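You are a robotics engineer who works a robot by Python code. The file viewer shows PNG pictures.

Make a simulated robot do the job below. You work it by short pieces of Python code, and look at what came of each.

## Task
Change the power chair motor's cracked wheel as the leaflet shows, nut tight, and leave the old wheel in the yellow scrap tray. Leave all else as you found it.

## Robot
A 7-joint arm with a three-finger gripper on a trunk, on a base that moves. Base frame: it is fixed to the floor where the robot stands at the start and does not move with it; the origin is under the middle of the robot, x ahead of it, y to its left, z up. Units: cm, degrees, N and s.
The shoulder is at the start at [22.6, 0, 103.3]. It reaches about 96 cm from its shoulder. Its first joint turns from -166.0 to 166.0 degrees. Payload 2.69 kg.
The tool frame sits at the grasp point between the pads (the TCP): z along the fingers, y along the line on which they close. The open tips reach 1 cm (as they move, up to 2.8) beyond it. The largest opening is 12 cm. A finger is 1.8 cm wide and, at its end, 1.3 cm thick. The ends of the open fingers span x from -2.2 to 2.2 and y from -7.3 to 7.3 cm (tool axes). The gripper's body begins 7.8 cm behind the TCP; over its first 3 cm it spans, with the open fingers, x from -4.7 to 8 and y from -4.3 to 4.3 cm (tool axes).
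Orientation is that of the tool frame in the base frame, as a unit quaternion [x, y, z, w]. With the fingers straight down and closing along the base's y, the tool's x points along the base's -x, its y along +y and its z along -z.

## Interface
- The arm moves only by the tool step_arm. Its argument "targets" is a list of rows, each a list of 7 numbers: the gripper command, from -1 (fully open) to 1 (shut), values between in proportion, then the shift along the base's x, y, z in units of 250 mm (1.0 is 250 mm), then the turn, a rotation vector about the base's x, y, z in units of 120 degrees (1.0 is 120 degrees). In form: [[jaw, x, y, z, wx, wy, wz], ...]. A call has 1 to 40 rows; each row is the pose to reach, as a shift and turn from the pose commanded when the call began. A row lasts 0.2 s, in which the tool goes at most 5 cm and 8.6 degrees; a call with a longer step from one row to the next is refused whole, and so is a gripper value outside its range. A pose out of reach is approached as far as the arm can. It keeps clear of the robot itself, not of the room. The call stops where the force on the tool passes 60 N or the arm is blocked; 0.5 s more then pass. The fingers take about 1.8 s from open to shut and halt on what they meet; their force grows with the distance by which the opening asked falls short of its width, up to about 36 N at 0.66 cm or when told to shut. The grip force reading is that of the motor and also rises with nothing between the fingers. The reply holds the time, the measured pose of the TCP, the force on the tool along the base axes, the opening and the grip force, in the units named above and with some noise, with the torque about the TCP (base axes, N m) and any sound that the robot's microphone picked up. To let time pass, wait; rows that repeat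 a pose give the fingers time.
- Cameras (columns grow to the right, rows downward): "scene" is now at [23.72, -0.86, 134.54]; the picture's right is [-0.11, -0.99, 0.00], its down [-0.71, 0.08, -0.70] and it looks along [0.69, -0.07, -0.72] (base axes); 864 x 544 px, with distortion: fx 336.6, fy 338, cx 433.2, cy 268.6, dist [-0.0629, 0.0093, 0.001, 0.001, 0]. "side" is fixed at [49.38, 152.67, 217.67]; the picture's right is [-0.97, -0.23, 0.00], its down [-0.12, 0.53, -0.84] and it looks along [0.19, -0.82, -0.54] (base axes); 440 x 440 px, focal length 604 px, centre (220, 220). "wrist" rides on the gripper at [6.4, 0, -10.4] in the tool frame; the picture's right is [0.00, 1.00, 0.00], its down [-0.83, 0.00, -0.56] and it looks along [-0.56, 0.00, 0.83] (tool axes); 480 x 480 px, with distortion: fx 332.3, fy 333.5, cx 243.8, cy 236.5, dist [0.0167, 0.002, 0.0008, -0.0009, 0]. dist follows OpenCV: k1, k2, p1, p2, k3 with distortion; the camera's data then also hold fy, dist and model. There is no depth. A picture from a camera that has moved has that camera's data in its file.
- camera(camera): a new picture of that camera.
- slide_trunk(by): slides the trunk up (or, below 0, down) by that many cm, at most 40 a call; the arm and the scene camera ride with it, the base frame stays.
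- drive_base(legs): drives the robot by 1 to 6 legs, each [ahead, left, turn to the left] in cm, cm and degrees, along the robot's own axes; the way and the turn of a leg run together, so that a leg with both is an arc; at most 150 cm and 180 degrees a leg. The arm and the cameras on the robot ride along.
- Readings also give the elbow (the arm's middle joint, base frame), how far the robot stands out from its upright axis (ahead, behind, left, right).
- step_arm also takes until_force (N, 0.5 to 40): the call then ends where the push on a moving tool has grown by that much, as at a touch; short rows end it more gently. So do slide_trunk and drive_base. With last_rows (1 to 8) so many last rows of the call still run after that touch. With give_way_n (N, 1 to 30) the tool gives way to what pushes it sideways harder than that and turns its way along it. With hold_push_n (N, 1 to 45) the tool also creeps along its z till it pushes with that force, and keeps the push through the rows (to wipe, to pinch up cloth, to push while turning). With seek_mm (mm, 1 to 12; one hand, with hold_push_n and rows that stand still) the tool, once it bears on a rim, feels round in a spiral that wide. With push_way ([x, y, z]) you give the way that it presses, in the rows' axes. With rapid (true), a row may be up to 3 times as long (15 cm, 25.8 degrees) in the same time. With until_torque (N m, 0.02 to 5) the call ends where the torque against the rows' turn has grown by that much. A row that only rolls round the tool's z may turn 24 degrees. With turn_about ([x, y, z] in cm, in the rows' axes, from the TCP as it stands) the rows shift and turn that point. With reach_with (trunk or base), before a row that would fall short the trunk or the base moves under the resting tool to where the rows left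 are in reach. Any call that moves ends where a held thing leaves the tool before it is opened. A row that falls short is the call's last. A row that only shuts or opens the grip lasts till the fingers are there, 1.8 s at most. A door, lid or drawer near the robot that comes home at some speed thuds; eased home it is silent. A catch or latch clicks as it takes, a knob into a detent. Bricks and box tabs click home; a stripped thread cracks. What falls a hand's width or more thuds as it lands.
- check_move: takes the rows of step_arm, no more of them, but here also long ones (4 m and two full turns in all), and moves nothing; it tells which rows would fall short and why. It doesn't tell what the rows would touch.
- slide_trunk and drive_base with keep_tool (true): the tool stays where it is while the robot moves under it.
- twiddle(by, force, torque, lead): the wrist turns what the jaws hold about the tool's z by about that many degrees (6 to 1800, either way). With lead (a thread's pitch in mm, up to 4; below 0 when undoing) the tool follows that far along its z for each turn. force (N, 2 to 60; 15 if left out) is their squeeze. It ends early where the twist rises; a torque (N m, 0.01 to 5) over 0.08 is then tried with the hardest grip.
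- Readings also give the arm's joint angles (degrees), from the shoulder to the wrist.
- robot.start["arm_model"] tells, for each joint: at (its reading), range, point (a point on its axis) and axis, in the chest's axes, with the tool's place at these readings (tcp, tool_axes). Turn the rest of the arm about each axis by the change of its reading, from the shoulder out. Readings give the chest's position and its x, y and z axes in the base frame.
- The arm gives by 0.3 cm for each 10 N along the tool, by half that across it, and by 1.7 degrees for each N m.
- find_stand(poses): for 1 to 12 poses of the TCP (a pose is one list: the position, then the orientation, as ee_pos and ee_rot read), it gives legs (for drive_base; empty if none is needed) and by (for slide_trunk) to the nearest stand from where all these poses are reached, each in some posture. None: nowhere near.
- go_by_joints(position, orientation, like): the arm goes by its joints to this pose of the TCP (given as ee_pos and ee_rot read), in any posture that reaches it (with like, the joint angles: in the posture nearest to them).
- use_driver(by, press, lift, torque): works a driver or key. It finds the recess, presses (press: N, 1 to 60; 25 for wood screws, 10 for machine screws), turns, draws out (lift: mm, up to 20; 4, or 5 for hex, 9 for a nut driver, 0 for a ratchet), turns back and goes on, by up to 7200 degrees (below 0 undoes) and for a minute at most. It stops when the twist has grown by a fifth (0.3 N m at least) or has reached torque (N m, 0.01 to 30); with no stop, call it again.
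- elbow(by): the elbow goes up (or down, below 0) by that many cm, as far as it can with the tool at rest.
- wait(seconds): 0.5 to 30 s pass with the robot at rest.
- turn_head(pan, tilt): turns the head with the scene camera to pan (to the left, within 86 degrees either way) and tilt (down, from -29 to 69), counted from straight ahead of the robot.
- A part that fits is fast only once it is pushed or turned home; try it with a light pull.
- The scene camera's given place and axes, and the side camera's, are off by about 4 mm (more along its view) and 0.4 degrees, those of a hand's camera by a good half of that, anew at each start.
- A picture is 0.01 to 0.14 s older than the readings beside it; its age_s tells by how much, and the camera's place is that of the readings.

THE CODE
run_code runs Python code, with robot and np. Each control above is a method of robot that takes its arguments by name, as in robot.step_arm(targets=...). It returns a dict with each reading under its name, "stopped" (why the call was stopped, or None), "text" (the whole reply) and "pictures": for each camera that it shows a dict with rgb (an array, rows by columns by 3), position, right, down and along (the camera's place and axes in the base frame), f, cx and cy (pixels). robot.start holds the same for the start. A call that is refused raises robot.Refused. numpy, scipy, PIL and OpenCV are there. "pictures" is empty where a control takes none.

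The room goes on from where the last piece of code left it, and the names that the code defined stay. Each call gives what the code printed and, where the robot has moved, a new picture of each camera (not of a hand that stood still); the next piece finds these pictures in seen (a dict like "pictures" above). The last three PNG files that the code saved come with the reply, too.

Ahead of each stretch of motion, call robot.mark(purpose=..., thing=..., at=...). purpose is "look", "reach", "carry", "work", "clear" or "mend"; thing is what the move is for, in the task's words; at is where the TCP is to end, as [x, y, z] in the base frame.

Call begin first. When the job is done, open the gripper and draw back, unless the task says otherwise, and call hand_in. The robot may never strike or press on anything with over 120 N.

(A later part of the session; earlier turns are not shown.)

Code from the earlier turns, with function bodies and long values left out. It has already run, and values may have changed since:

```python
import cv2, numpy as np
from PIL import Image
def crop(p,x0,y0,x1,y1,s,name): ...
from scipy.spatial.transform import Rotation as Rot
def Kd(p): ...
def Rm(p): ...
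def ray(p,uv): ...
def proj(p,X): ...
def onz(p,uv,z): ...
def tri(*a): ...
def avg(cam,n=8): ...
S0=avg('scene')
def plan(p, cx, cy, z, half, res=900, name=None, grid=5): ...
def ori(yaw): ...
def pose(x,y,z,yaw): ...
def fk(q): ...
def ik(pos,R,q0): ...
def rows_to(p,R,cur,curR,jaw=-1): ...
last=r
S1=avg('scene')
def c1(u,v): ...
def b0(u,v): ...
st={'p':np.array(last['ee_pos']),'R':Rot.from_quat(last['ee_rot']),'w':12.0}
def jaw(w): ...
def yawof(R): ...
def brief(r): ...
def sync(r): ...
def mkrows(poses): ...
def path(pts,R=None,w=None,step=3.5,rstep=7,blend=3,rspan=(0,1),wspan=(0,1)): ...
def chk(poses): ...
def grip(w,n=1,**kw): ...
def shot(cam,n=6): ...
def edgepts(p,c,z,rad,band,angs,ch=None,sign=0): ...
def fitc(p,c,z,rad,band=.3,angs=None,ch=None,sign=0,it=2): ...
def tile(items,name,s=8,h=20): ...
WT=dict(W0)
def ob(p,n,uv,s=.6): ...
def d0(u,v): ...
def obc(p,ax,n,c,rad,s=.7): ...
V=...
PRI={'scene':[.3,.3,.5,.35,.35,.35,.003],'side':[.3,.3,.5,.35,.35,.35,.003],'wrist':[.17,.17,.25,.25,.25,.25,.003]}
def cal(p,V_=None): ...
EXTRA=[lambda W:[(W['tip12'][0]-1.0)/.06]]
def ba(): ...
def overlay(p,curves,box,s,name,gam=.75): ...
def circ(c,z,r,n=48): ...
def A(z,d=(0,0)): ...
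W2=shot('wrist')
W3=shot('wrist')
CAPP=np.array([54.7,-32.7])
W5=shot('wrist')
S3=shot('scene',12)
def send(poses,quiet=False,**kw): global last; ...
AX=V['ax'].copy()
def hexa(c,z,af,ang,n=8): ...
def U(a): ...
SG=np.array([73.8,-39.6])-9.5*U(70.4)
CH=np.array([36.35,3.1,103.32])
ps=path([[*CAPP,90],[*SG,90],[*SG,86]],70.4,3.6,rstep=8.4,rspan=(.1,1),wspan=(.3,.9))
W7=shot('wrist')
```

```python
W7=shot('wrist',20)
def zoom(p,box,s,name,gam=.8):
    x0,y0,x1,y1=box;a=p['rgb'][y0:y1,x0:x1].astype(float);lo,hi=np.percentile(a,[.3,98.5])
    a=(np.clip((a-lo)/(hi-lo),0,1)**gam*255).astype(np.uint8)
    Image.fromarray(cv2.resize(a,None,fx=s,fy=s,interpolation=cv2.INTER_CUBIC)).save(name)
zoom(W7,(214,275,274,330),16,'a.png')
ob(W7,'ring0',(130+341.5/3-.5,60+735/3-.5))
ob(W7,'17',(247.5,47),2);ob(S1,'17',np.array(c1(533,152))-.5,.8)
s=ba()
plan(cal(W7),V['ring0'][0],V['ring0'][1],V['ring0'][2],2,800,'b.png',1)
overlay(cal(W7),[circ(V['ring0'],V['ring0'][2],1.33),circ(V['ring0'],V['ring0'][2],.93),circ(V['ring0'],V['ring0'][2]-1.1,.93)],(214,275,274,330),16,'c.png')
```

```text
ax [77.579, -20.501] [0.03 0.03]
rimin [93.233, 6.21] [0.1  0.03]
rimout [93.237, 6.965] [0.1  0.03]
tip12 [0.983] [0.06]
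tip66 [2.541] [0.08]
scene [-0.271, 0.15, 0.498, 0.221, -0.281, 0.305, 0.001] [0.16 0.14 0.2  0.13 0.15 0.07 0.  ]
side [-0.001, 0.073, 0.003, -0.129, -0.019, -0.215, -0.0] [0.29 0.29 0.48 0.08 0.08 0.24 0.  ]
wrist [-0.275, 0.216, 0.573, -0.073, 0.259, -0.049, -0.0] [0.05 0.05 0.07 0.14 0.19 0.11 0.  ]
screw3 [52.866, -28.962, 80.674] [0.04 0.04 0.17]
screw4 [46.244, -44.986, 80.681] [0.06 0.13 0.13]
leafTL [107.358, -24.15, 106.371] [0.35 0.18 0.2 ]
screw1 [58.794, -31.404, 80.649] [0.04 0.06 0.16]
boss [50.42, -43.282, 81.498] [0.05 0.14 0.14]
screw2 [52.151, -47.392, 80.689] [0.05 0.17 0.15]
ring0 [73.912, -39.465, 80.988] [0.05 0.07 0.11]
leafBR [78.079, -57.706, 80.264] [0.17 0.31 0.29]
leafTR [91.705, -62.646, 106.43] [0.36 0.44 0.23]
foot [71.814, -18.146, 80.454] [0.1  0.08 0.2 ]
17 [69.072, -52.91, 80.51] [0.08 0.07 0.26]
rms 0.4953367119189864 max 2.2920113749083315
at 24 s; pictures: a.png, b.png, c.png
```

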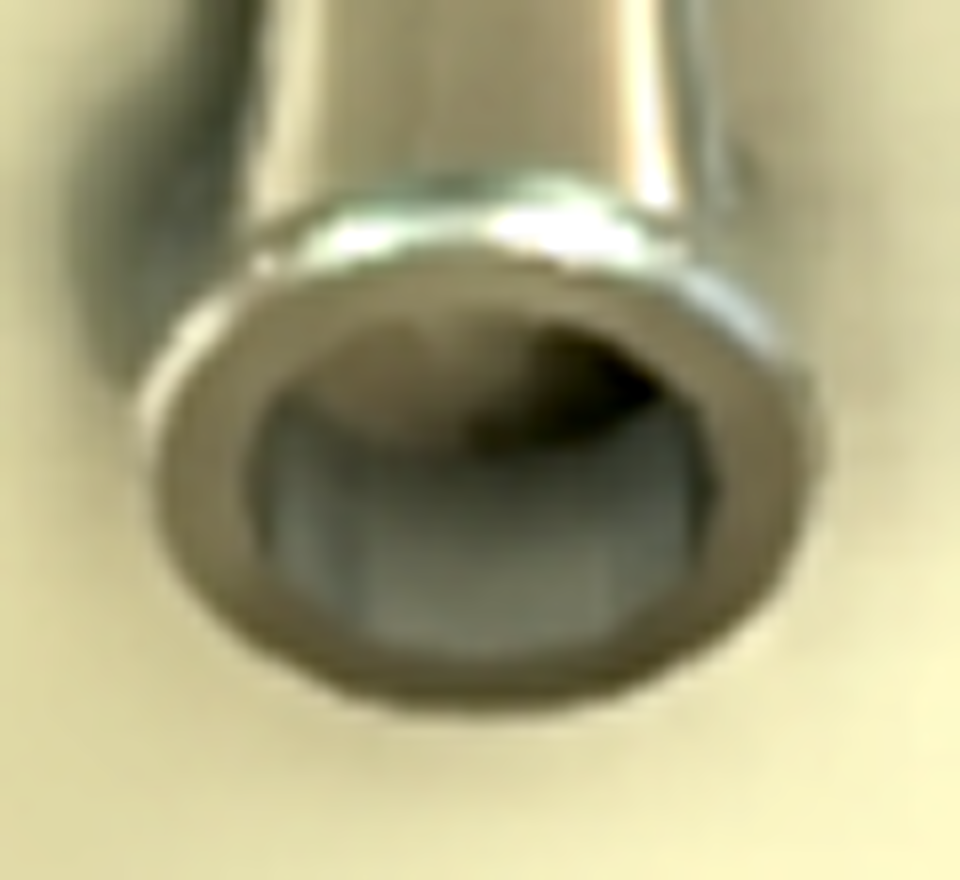

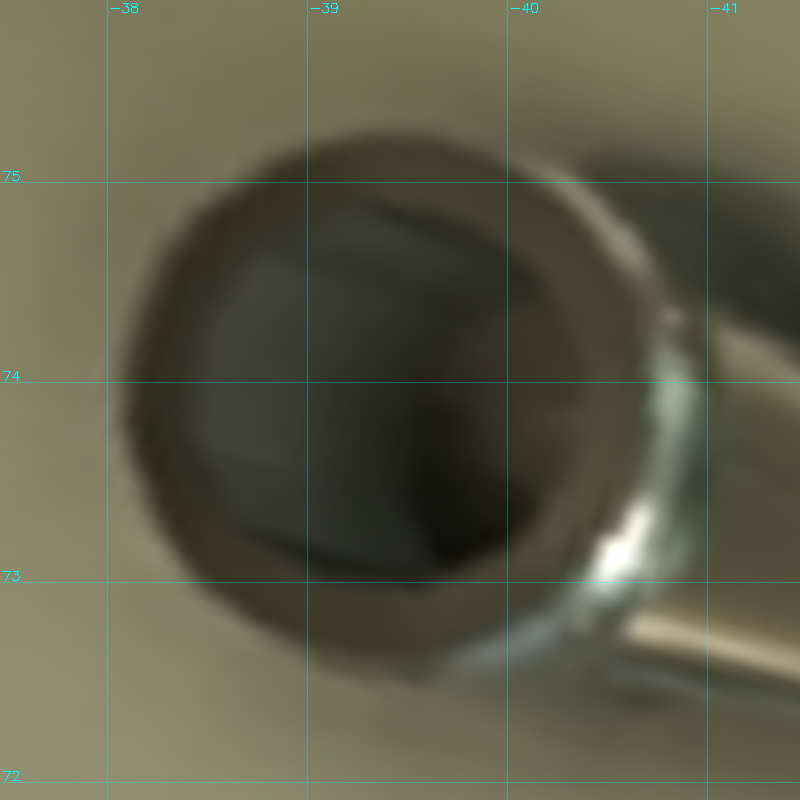

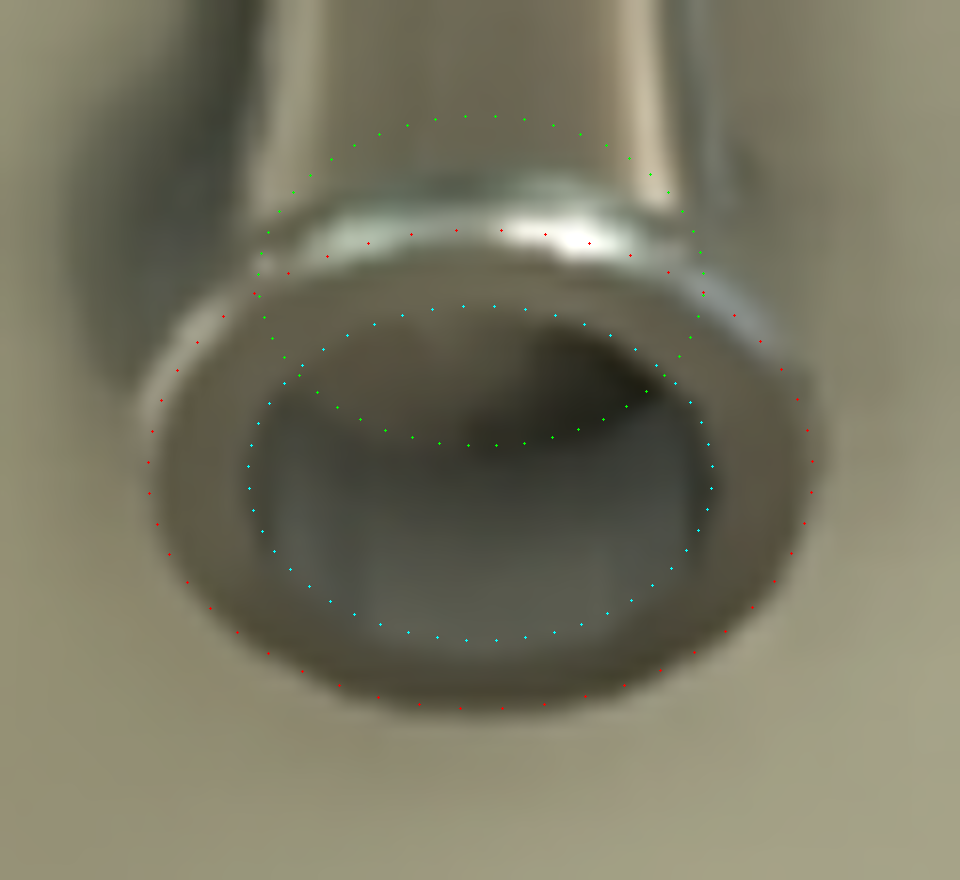

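```python
SG=np.array([70.72,-48.5])
robot.mark(purpose='reach',thing='spanner',at=[*SG,82.85])
ps=[([*SG,z],ori(70.2),w) for z,w in ((85.4,3.2),(84.8,3.0),(84.3,3.0),(83.8,3.0))]+[([*SG,z],ori(70.2),3.0) for z in np.arange(83.5,82.3,-.12)]
r=send(ps,until_force=3)
W8=shot('wrist');crop(W8,130,60,370,400,3,'a.png')
```

```text
t 27.8 p [70.72, -48.43, 82.82] yaw 70.5 zax [0.006, -0.001] F [-0.7, 0.5, 0.5] T [0.01, 0.01, -0.02] open 3.01 gf 0.0 q [26.0, 115.5, 114.4, 87.1, -118.3, -69.5, -172.8] ["joints allow a turn about the tool's z of: [350.0, 0.0]", "stopped in row 15: the force on the tool changed by as much as was asked; the commanded pose now lies on the row's line, as far along as the tool got"]
at 28 s; pictures: scene, wrist, side, a.png
```

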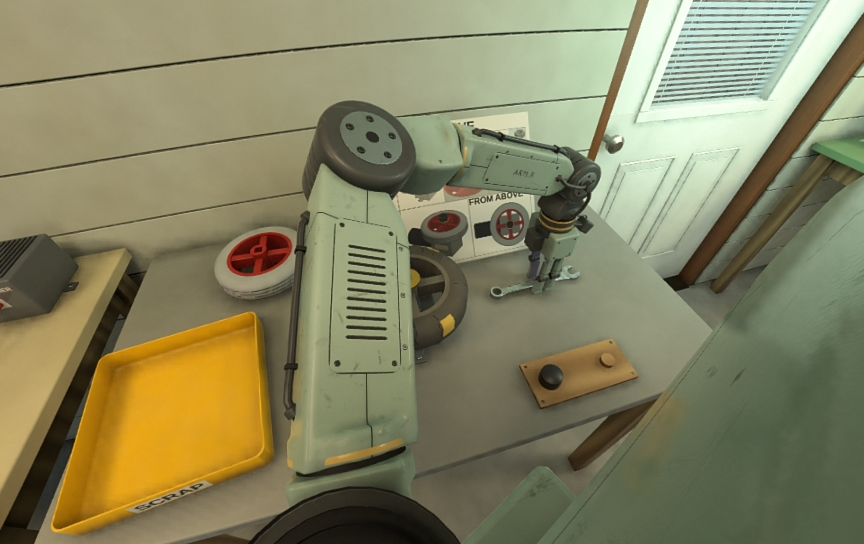

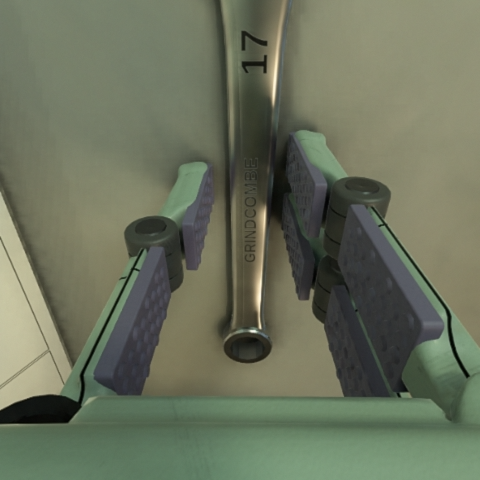

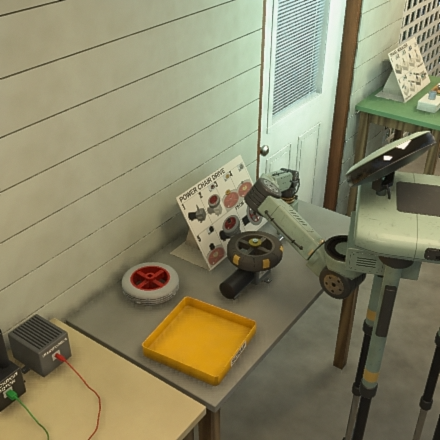

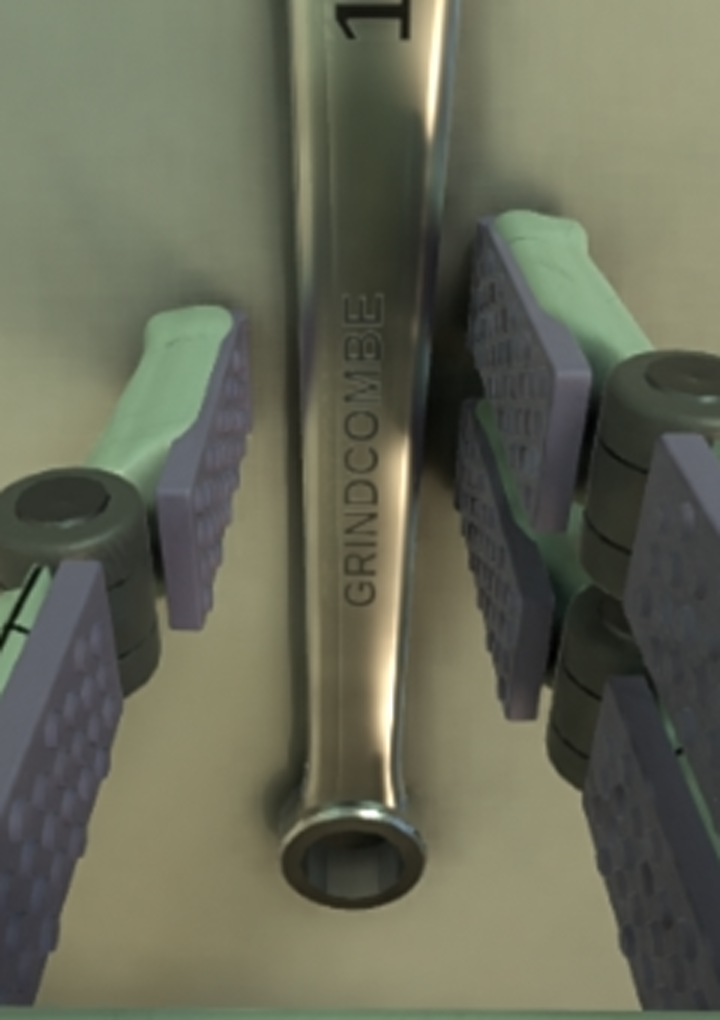

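```python
W8=shot('wrist',16)
r=send([(st['p']+[0,0,.04],st['R'],3.0),(st['p']+[0,0,.04],st['R'],0)])
W9=shot('wrist',16)
zoom(W8,(218,320,278,370),16,'a.png');crop(W9,130,60,370,400,3,'b.png')
```

```text
t 28.8 p [70.71, -48.42, 82.82] yaw 70.5 zax [0.003, -0.0] F [-0.3, -0.5, 0.8] T [-0.05, 0.03, -0.02] open 1.79 gf 35.9 q [26.0, 115.5, 114.4, 87.2, -118.3, -69.5, -172.8] ["joints allow a turn about the tool's z of: [350.0, 0.0]"]
at 29 s; pictures: scene, wrist, side, a.png, b.png
```

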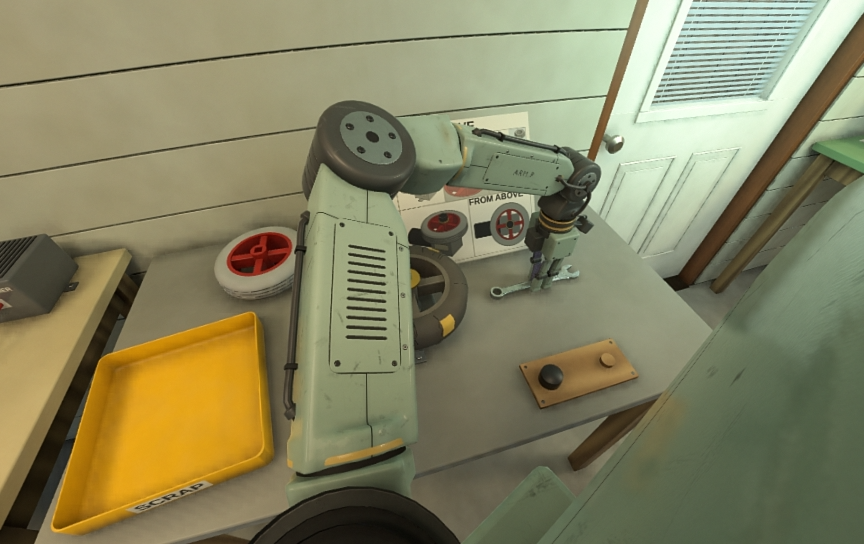

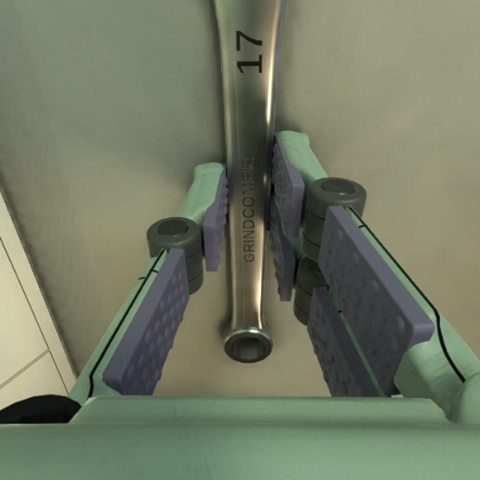

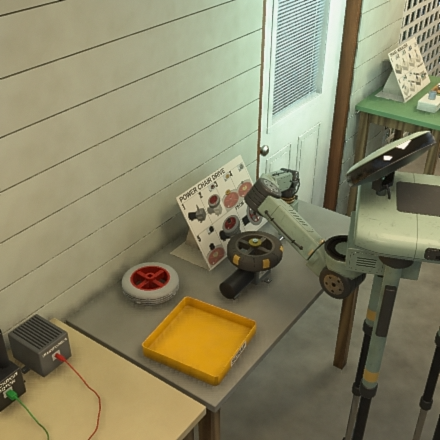

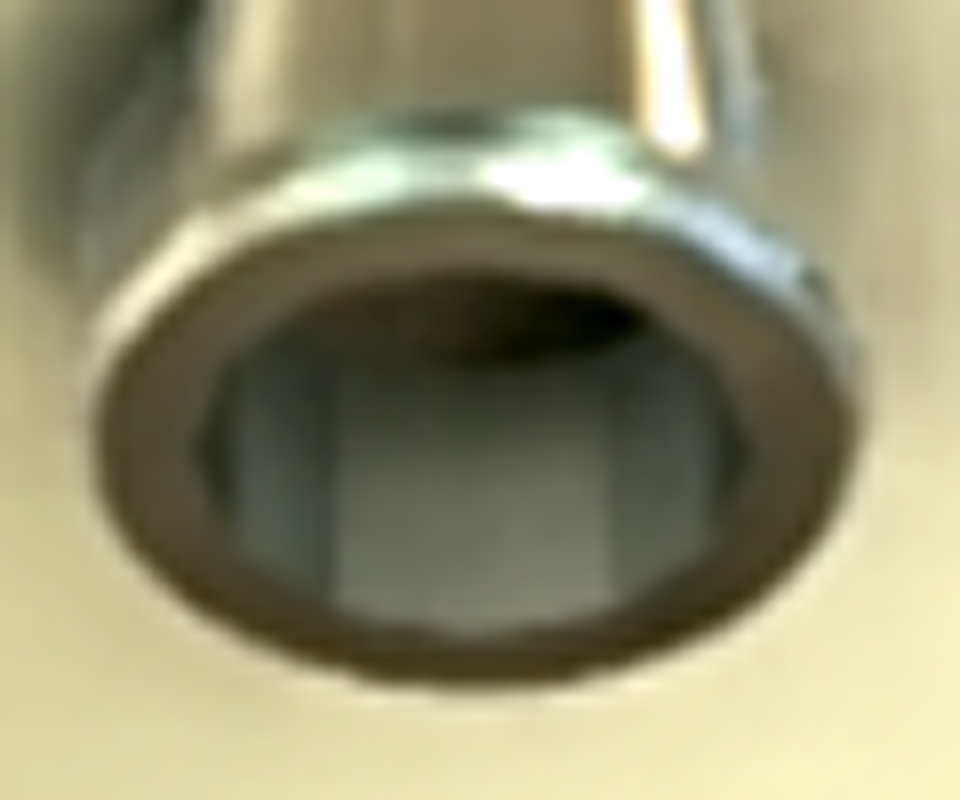

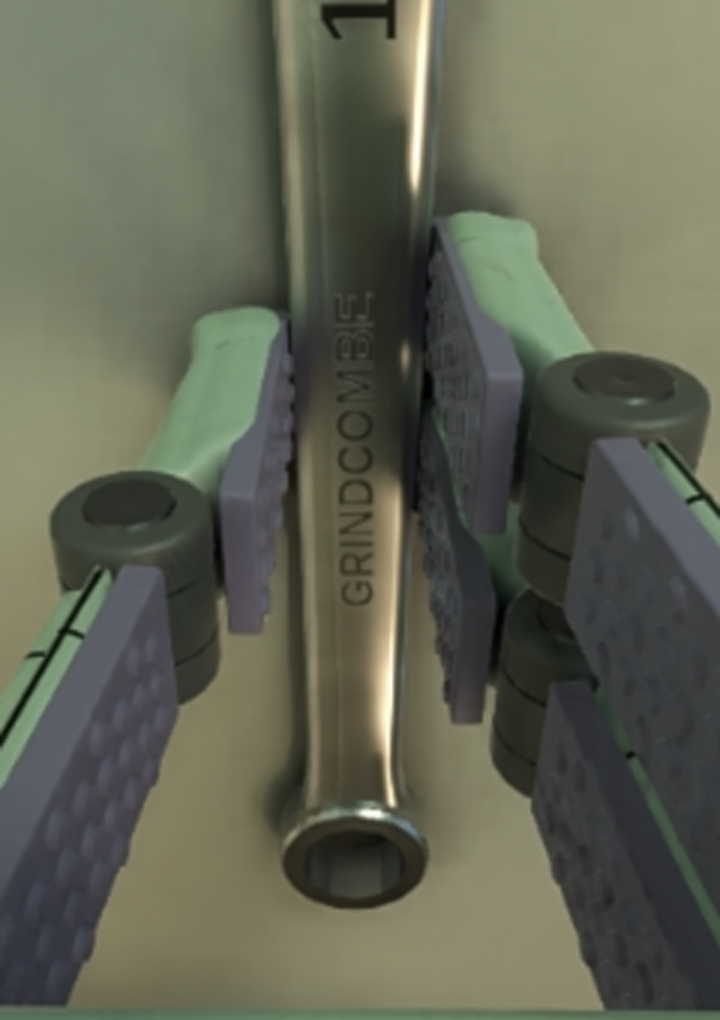

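```python
SPAN_HOME=(st['p'].copy(),st['R'])
LEV=9.5
h1=AX-LEV*U(2)+np.array([0,-2.2])
ps=path([[*SG,100.5],[*h1,100]],2,blend=7,rspan=(.25,1));chk(ps)
robot.mark(purpose='carry',thing='spanner, ring onto the nut',at=[*(AX-LEV*U(2)),97.3])
send(ps)
W10=shot('wrist',16);S5=shot('scene',12)
zoom(W10,(170,260,290,380),8,'a.png');zoom(S5,(375,240,455,310),12,'b.png');plan(cal(W10),*AX,95.4,3,900,'c.png',1)
```

```text
15 every row is in reach
t 32.2 p [68.08, -23.01, 100.14] yaw 2.2 zax [0.004, -0.004] F [-0.2, -0.6, -1.6] T [-0.03, -0.02, 0.02] open 1.79 gf 35.8 q [-17.1, 106.7, 63.2, 125.0, -119.3, -100.8, -116.9] ["joints allow a turn about the tool's z of: [290.0, -60.0]"]
at 32 s; pictures: scene, wrist, side, a.png, b.png, c.png
```

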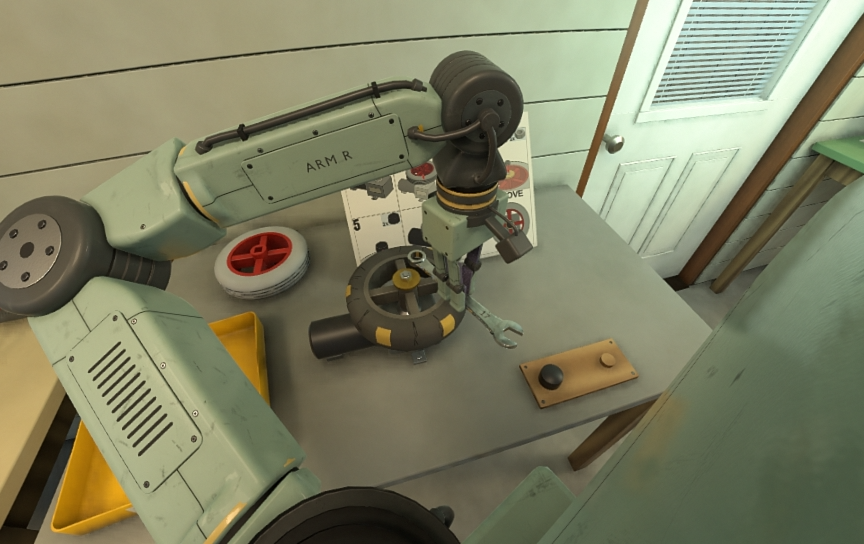

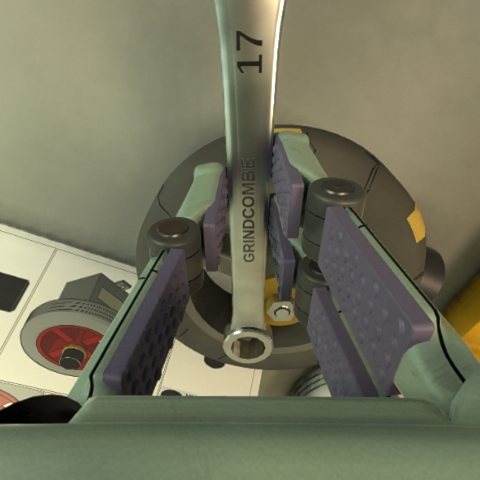

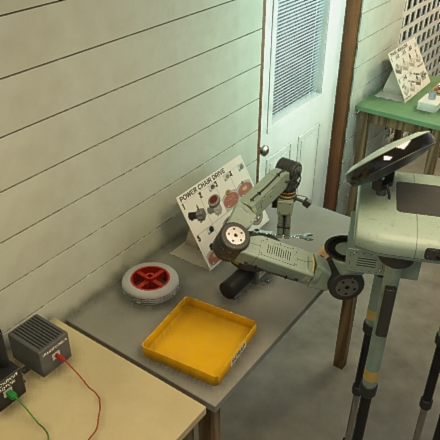

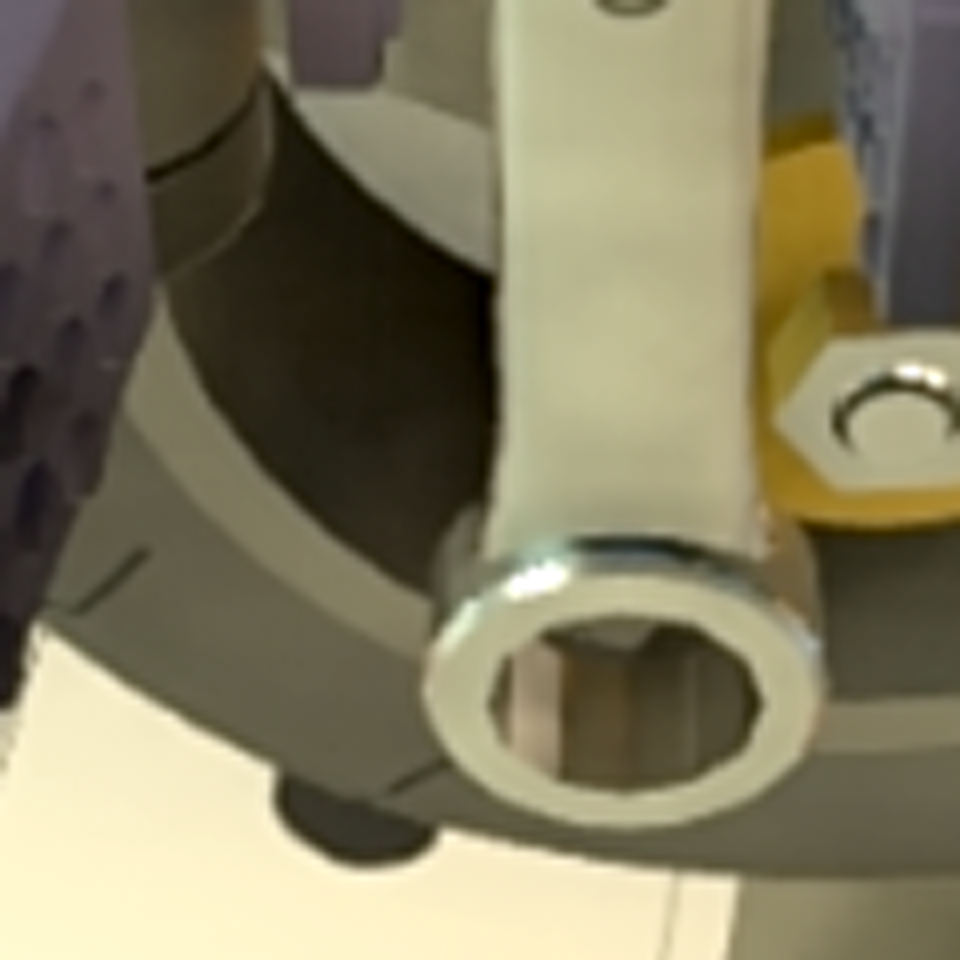

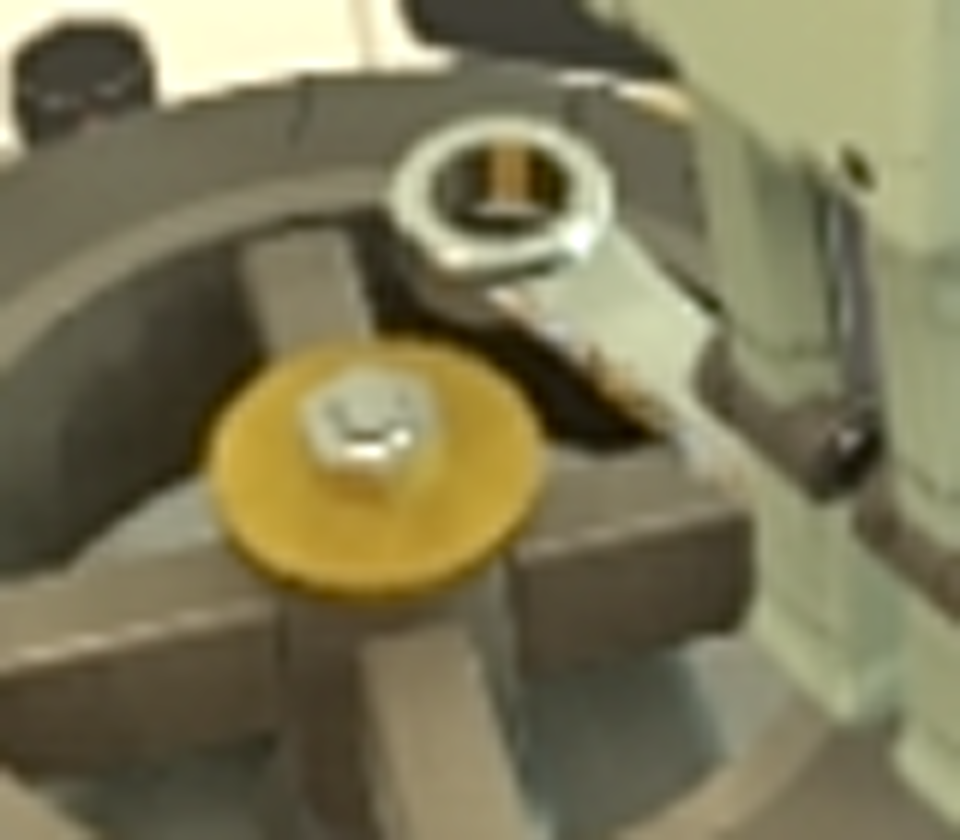

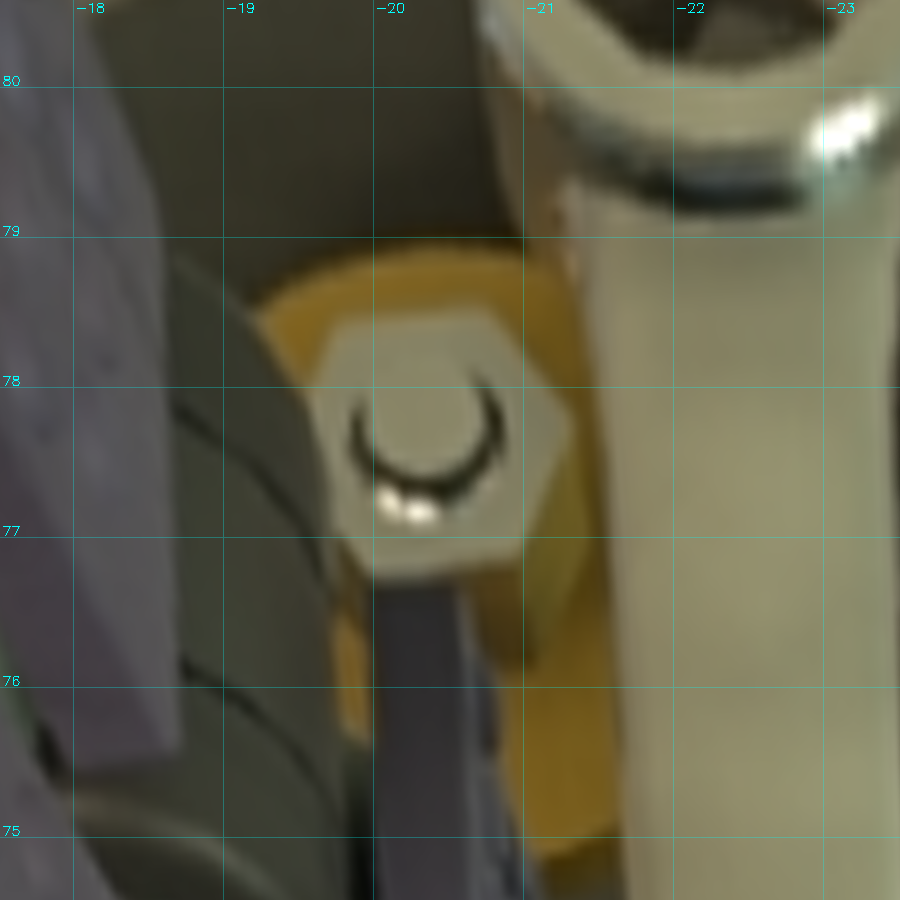

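```python
def zz(box,s): return lambda u,v: np.array([box[0]+(u+.5)/s-.5,box[1]+(v+.5)/s-.5])
za=zz((170,260),8);zb=zz((375,240),12)
# per-picture pose noise
_cal0=cal
def cal(p,V_=None):
    q=_cal0(p,V_);k=q['raw'].get('key');W=V_ or V
    if k in W:
        e=W[k];R=Rm(q)@Rot.from_rotvec(e[3:6],degrees=True).as_matrix();q['position']=q['position']+e[:3];q['right'],q['down'],q['along']=R.T
    return q
def nuis(p,k): p['key']='_'+k;V['_'+k]=np.zeros(6);PRI['_'+k]=[.03]*3+[.1]*3
for k in ('W1','W2','W3','W5','W7','W8','W10'): nuis(globals()[k],k)
c10=cal(W10)
def fromplan(p,cx,cy,z,half,res,j,i):
    s=2*half/res;return np.array([cx-(i-res/2)*s,cy-(j-res/2)*s,z])
cor=[fromplan(c10,*AX,95.4,3,900,*a) for a in ((573,422),(482,308),(336,320),(368,579),(520,556))]
cen=(cor[1]+cor[2]+cor[3]+cor[4])/4
print(cen,[(round(np.degrees(np.arctan2(*(c-cen)[1::-1]))%60,1),round(np.linalg.norm(c-cen),2)) for c in cor])
ob(W10,'nut',proj(c10,cen)[0],.4);ob(S5,'nut',zb(371,420),.4)
ob(W10,'ring1',za(625,704),.4);ob(S5,'ring1',zb(503,186),.3)
ob(W8,'ring0',zz((218,320),16)(474,454),.4)
obc(S5,'wax','wtop',*fitc(S5,onz(S5,zb(376,462),94.4),94.4,2.15,.3,ch=(1,0,-1),sign=-1),s=.5)
V['wax']=AX.copy();V['wtop']=np.array([94.4,2.2])
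EXTRA.append(lambda W:list((W['nut'][:2]-W['ax'])/.03)+list((W['wax']-W['ax'])/.05)+[(W['ring1'][2]-W['ring0'][2]-(100.14-82.82))/.08])
import io,contextlib
def baq(*show):
    b=io.StringIO()
    with contextlib.redirect_stdout(b): s=ba()
    for l in b.getvalue().split('\n'):
        if l.split(' ')[0] in show+('rms',): print(l)
    return s
s=ba()
print('ring->nut',V['nut']-V['ring1'])
for k in ('W1','W2','W3','W5','W7','W8','W9','W10'):
    p=globals()[k];print(k,p['eR'].inv().apply(p['position']-p['ee']),Rot.from_matrix(p['eR'].inv().as_matrix()@Rm(p)@Rm(WT).T).as_rotvec(degrees=True))
print('ring in tool',W10['eR'].inv().apply(V['ring1']-W10['ee']),onz(cal(WT),za(625,704),1.82))
```

```text
[ 77.64 -20.36  95.4 ] [(np.float64(37.3), np.float64(0.98)), (np.float64(37.3), np.float64(0.96)), (np.float64(36.9), np.float64(1.01)), (np.float64(37.1), np.float64(1.0)), (np.float64(39.1), np.float64(0.99))]
circle [77.255, -20.91, 2.258] z 94.4 n 90 med 0.04
ax [77.556, -20.474] [0.04 0.03]
rimin [93.292, 6.191] [0.1  0.03]
rimout [93.299, 6.948] [0.1  0.03]
tip12 [0.984] [0.06]
tip66 [2.546] [0.08]
scene [-0.35, 0.136, 0.48, 0.224, -0.223, 0.291, 0.001] [0.15 0.14 0.2  0.12 0.15 0.08 0.  ]
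side [-0.003, 0.075, 0.002, -0.12, -0.014, -0.214, -0.0] [0.29 0.29 0.48 0.08 0.08 0.24 0.  ]
wrist [-0.212, 0.214, 0.558, -0.08, 0.009, -0.105, -0.0] [0.05 0.05 0.07 0.17 0.18 0.11 0.  ]
screw3 [52.868, -28.958, 80.696] [0.05 0.05 0.17]
screw4 [46.229, -44.964, 80.734] [0.07 0.13 0.15]
leafTL [107.328, -24.127, 106.409] [0.35 0.18 0.2 ]
screw1 [58.77, -31.376, 80.733] [0.05 0.07 0.16]
boss [50.408, -43.269, 81.533] [0.06 0.14 0.15]
screw2 [52.132, -47.381, 80.717] [0.06 0.17 0.17]
ring0 [73.892, -39.483, 81.058] [0.05 0.07 0.1 ]
leafBR [78.031, -57.665, 80.354] [0.17 0.31 0.29]
leafTR [91.691, -62.628, 106.49] [0.36 0.44 0.23]
foot [71.803, -18.132, 80.506] [0.1  0.08 0.2 ]
17 [69.054, -52.905, 80.556] [0.08 0.08 0.26]
_W1 [0.013, 0.016, 0.008, -0.001, 0.075, 0.014] [0.03 0.03 0.03 0.08 0.09 0.09]
_W2 [-0.018, -0.006, 0.006, -0.005, -0.061, -0.015] [0.03 0.03 0.03 0.08 0.09 0.1 ]
_W3 [0.008, 0.011, -0.008, 0.04, 0.043, 0.012] [0.03 0.03 0.03 0.08 0.09 0.1 ]
_W5 [-0.002, -0.003, 0.002, -0.018, -0.001, -0.006] [0.03 0.03 0.03 0.09 0.09 0.1 ]
_W7 [-0.012, 0.006, 0.004, -0.018, 0.052, -0.005] [0.03 0.03 0.03 0.09 0.09 0.1 ]
_W8 [0.002, -0.006, -0.006, 0.031, -0.012, 0.004] [0.03 0.03 0.03 0.09 0.09 0.1 ]
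_W10 [-0.001, -0.021, -0.003, 0.016, -0.084, 0.017] [0.03 0.03 0.03 0.09 0.1  0.1 ]
wax [77.551, -20.482] [0.06 0.05]
wtop [94.595, 2.234] [0.12 0.03]
nut [77.553, -20.46, 95.462] [0.05 0.04 0.1 ]
ring1 [77.373, -22.623, 98.406] [0.09 0.04 0.11]
rms 0.38630572816481257 max 2.232987747631306
ring->nut [ 0.18  2.16 -2.94]
W1 [  6.54  -0.09 -10.38] [-0.01 -0.06  0.02]
W2 [  6.36  -0.   -10.44] [ 0.02  0.3  -0.06]
W3 [  6.39  -0.19 -10.33] [-0.02  0.14  0.08]
W5 [  6.33   0.05 -10.57] [0.02 0.19 0.17]
W7 [  6.5   -0.07 -10.44] [-0.02  0.06  0.15]
W8 [  6.33  -0.05 -10.47] [-0.01  0.1  -0.  ]
W9 [  6.34  -0.02 -10.46] [0.14 0.07 0.02]
W10 [  6.4   -0.03 -10.42] [-0.15  0.2   0.01]
ring in tool [-9.29  0.04  1.77] [-9.41  0.08  1.82]
at 32 s; pictures: none, as the robot has not moved
```

```python
AX=np.array([77.555,-20.47]);RT=np.array([-9.40,0.06,1.8])
def sp(yaw,z,d=(0,0)):
    R=ori(yaw);o=R.apply(RT);return (np.array([AX[0]+d[0]-o[0],AX[1]+d[1]-o[1],z]),R,0)
p1=sp(6.8,98.45)
ps=path([sp(6.8,99.3)[0],p1[0]],6.8,step=1.0,blend=.8)
send(ps)
def toolpose(p):
    R=Rot.from_matrix(Rm(p)@Rm(WN).T);return p['position']-R.apply(WN['position']),R
WN=dict(WT);WN['position']=np.array([6.41,-.03,-10.44]);_R=Rot.from_rotvec([0,.11,.03],degrees=True).as_matrix()@Rm(WT);WN['right'],WN['down'],WN['along']=_R.T
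def ringlook():
    global Wc,Sc
    Wc=shot('wrist',10);Sc=shot('scene',10)
    tp,tR=toolpose(Wc);print('tool',tp,'yaw %.2f'%yawof(tR),'ring',tp+tR.apply(RT),'ring(reply)',Wc['ee']+Wc['eR'].apply(RT))
    z=(tp+tR.apply(RT))[2]
    overlay(cal(Wc),[circ(AX,z,1.0,24),circ(AX,94.6,2.22)],(203,295,293,380),10,'a.png');overlay(cal(Sc),[circ(AX,z,1.0,24),circ(AX,94.6,2.22)],(380,252,435,302),18,'b.png')
ringlook()
```

```text
t 33.6 p [68.1, -21.71, 98.45] yaw 7.0 zax [-0.0, 0.002] F [-0.3, -0.8, -1.9] T [-0.01, 0.03, 0.0] open 1.79 gf 35.9 q [-20.1, 105.7, 64.2, 127.9, -118.6, -99.5, -120.8] ["joints allow a turn about the tool's z of: [300.0, -60.0]"]
tool [ 68.25 -21.56  98.41] yaw 7.07 ring [ 77.57 -20.34  96.6 ] ring(reply) [ 77.42 -20.5   96.65]
at 34 s; pictures: scene, wrist, side, a.png, b.png
```

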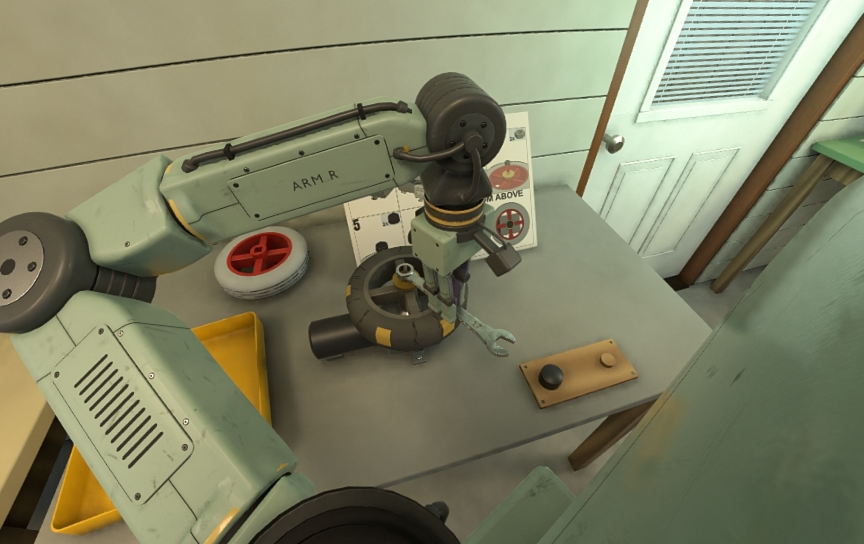

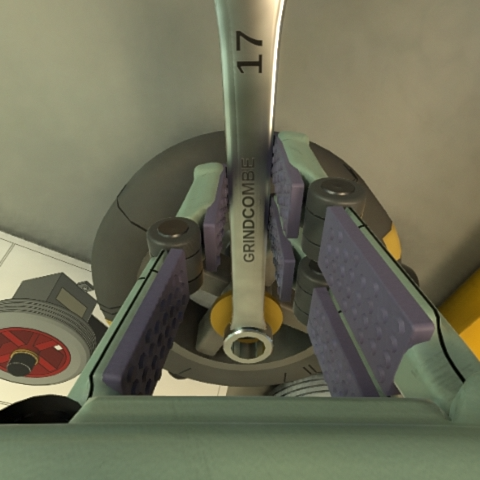

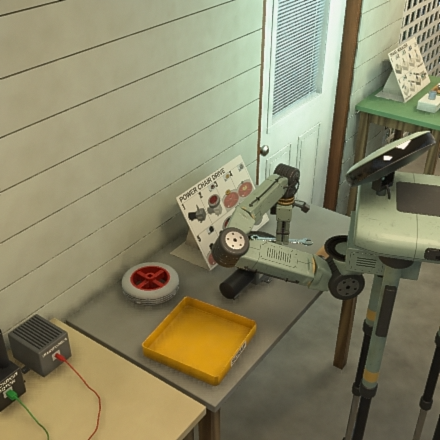

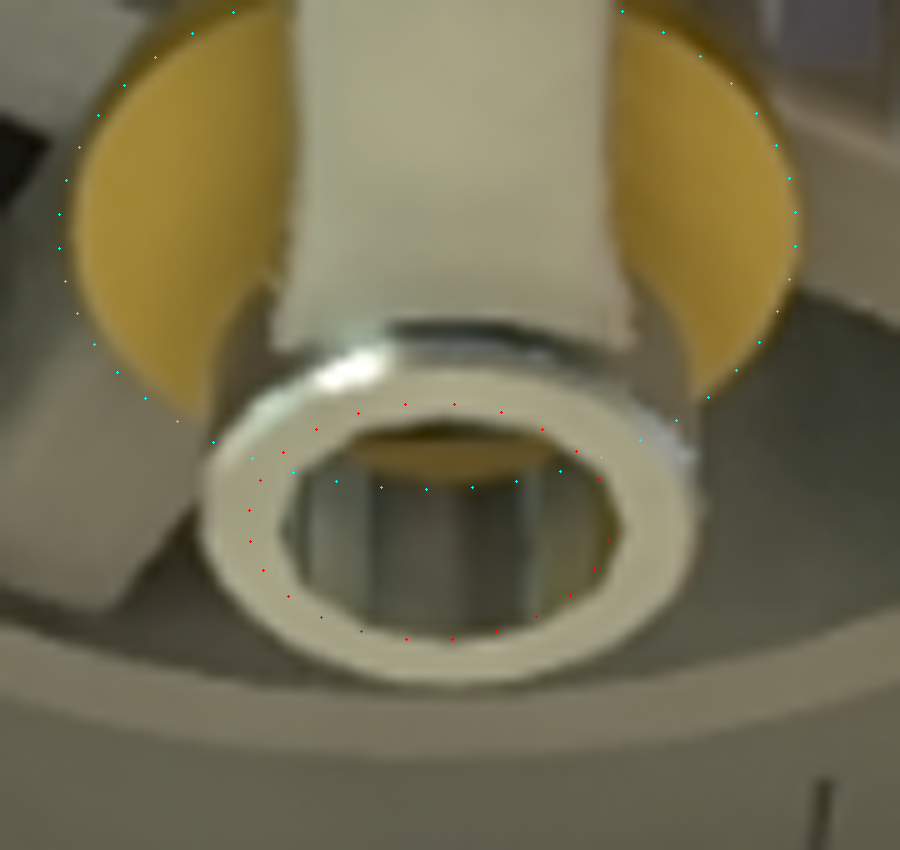

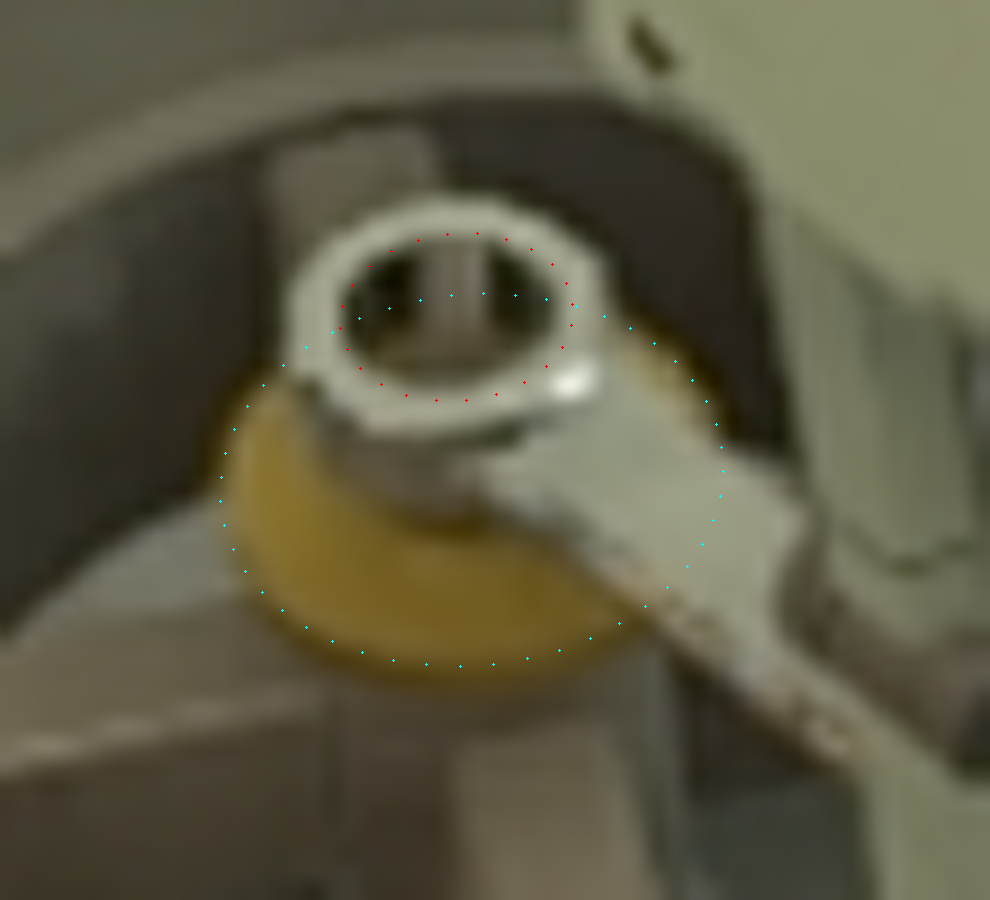

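```python
r=send([sp(6.7,z,(-.02,-.06)) for z in np.arange(98.4,97.25,-.1)],until_force=2.5)
ringlook()
```

```text
t 34.9 p [68.1, -21.58, 98.4] yaw 7.0 zax [-0.0, 0.002] F [0.3, 0.4, -2.1] T [-0.01, 0.01, 0.02] open 1.79 gf 36.0 q [-19.9, 105.6, 64.4, 128.1, -118.4, -99.3, -120.9] ["joints allow a turn about the tool's z of: [300.0, -60.0]", "stopped in row 4: the force on the tool changed by as much as was asked; the commanded pose now lies on the row's line, as far along as the tool got"]
tool [ 68.19 -21.64  98.33] yaw 6.84 ring [ 77.52 -20.45  96.53] ring(reply) [ 77.42 -20.37  96.6 ]
at 35 s; pictures: scene, wrist, side, a.png, b.png
```

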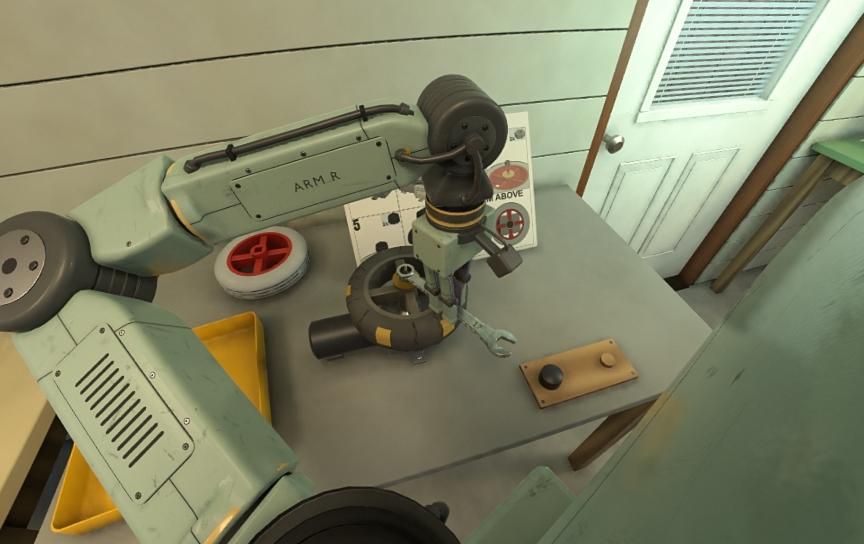

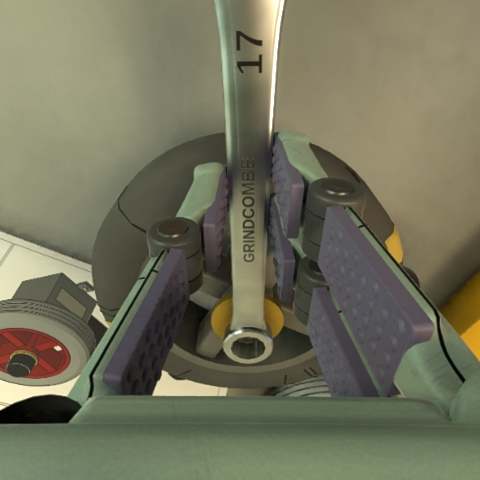

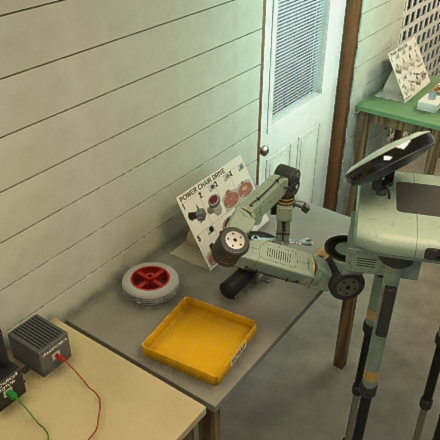

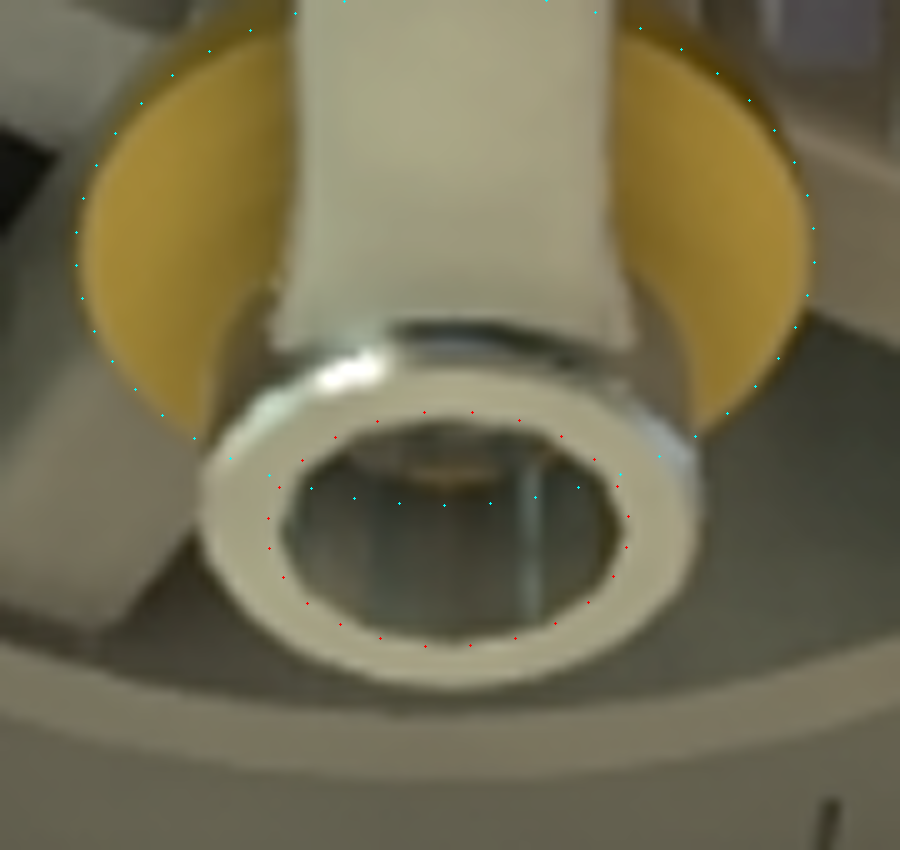

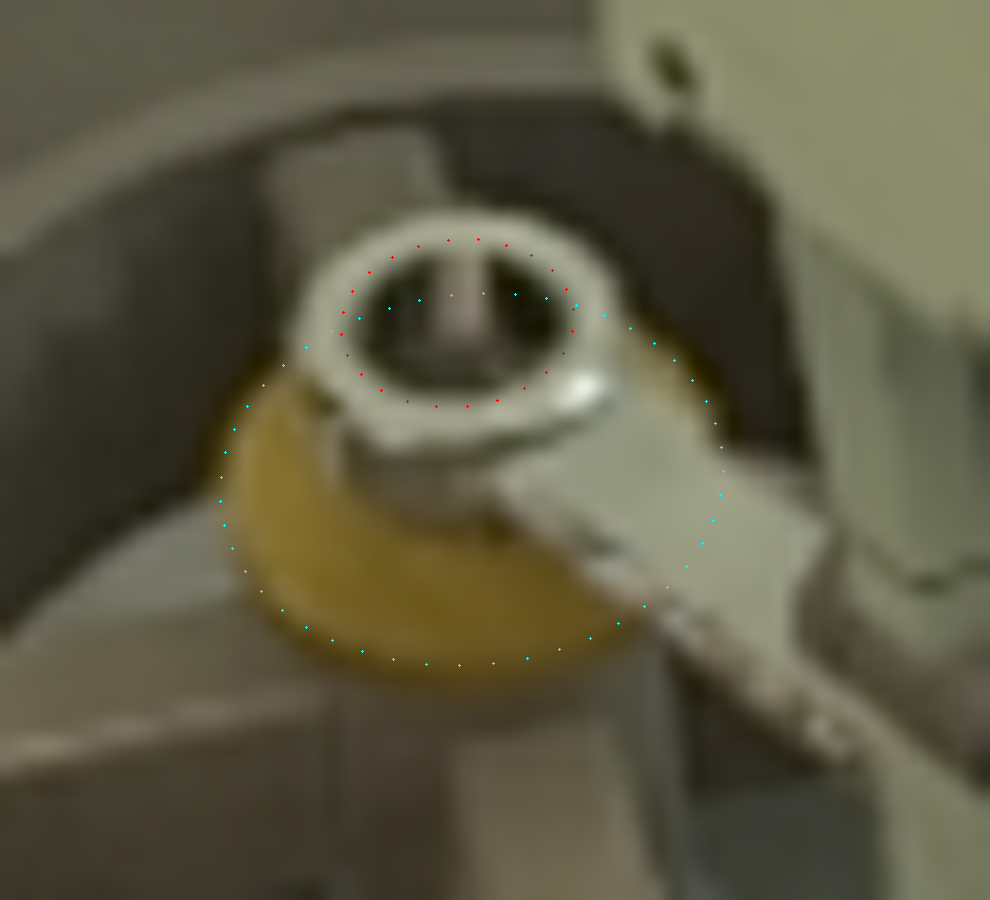

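```python
r=send([sp(6.8,z,(.07,-.06)) for z in [98.4,98.35]+list(np.arange(98.27,97.25,-.08))],until_force=4)
ringlook()
```

```text
t 38.2 p [68.24, -21.7, 97.3] yaw 7.0 zax [0.006, 0.0] F [0.0, 0.2, 1.2] T [0.03, -0.18, -0.01] open 1.79 gf 35.6 q [-19.9, 105.0, 65.8, 129.1, -116.8, -98.5, -121.3] ["joints allow a turn about the tool's z of: [300.0, -60.0]"]
tool [ 68.23 -21.75  97.19] yaw 6.93 ring [ 77.57 -20.56  95.45] ring(reply) [ 77.57 -20.49  95.56]
at 38 s; pictures: scene, wrist, side, a.png, b.png
```

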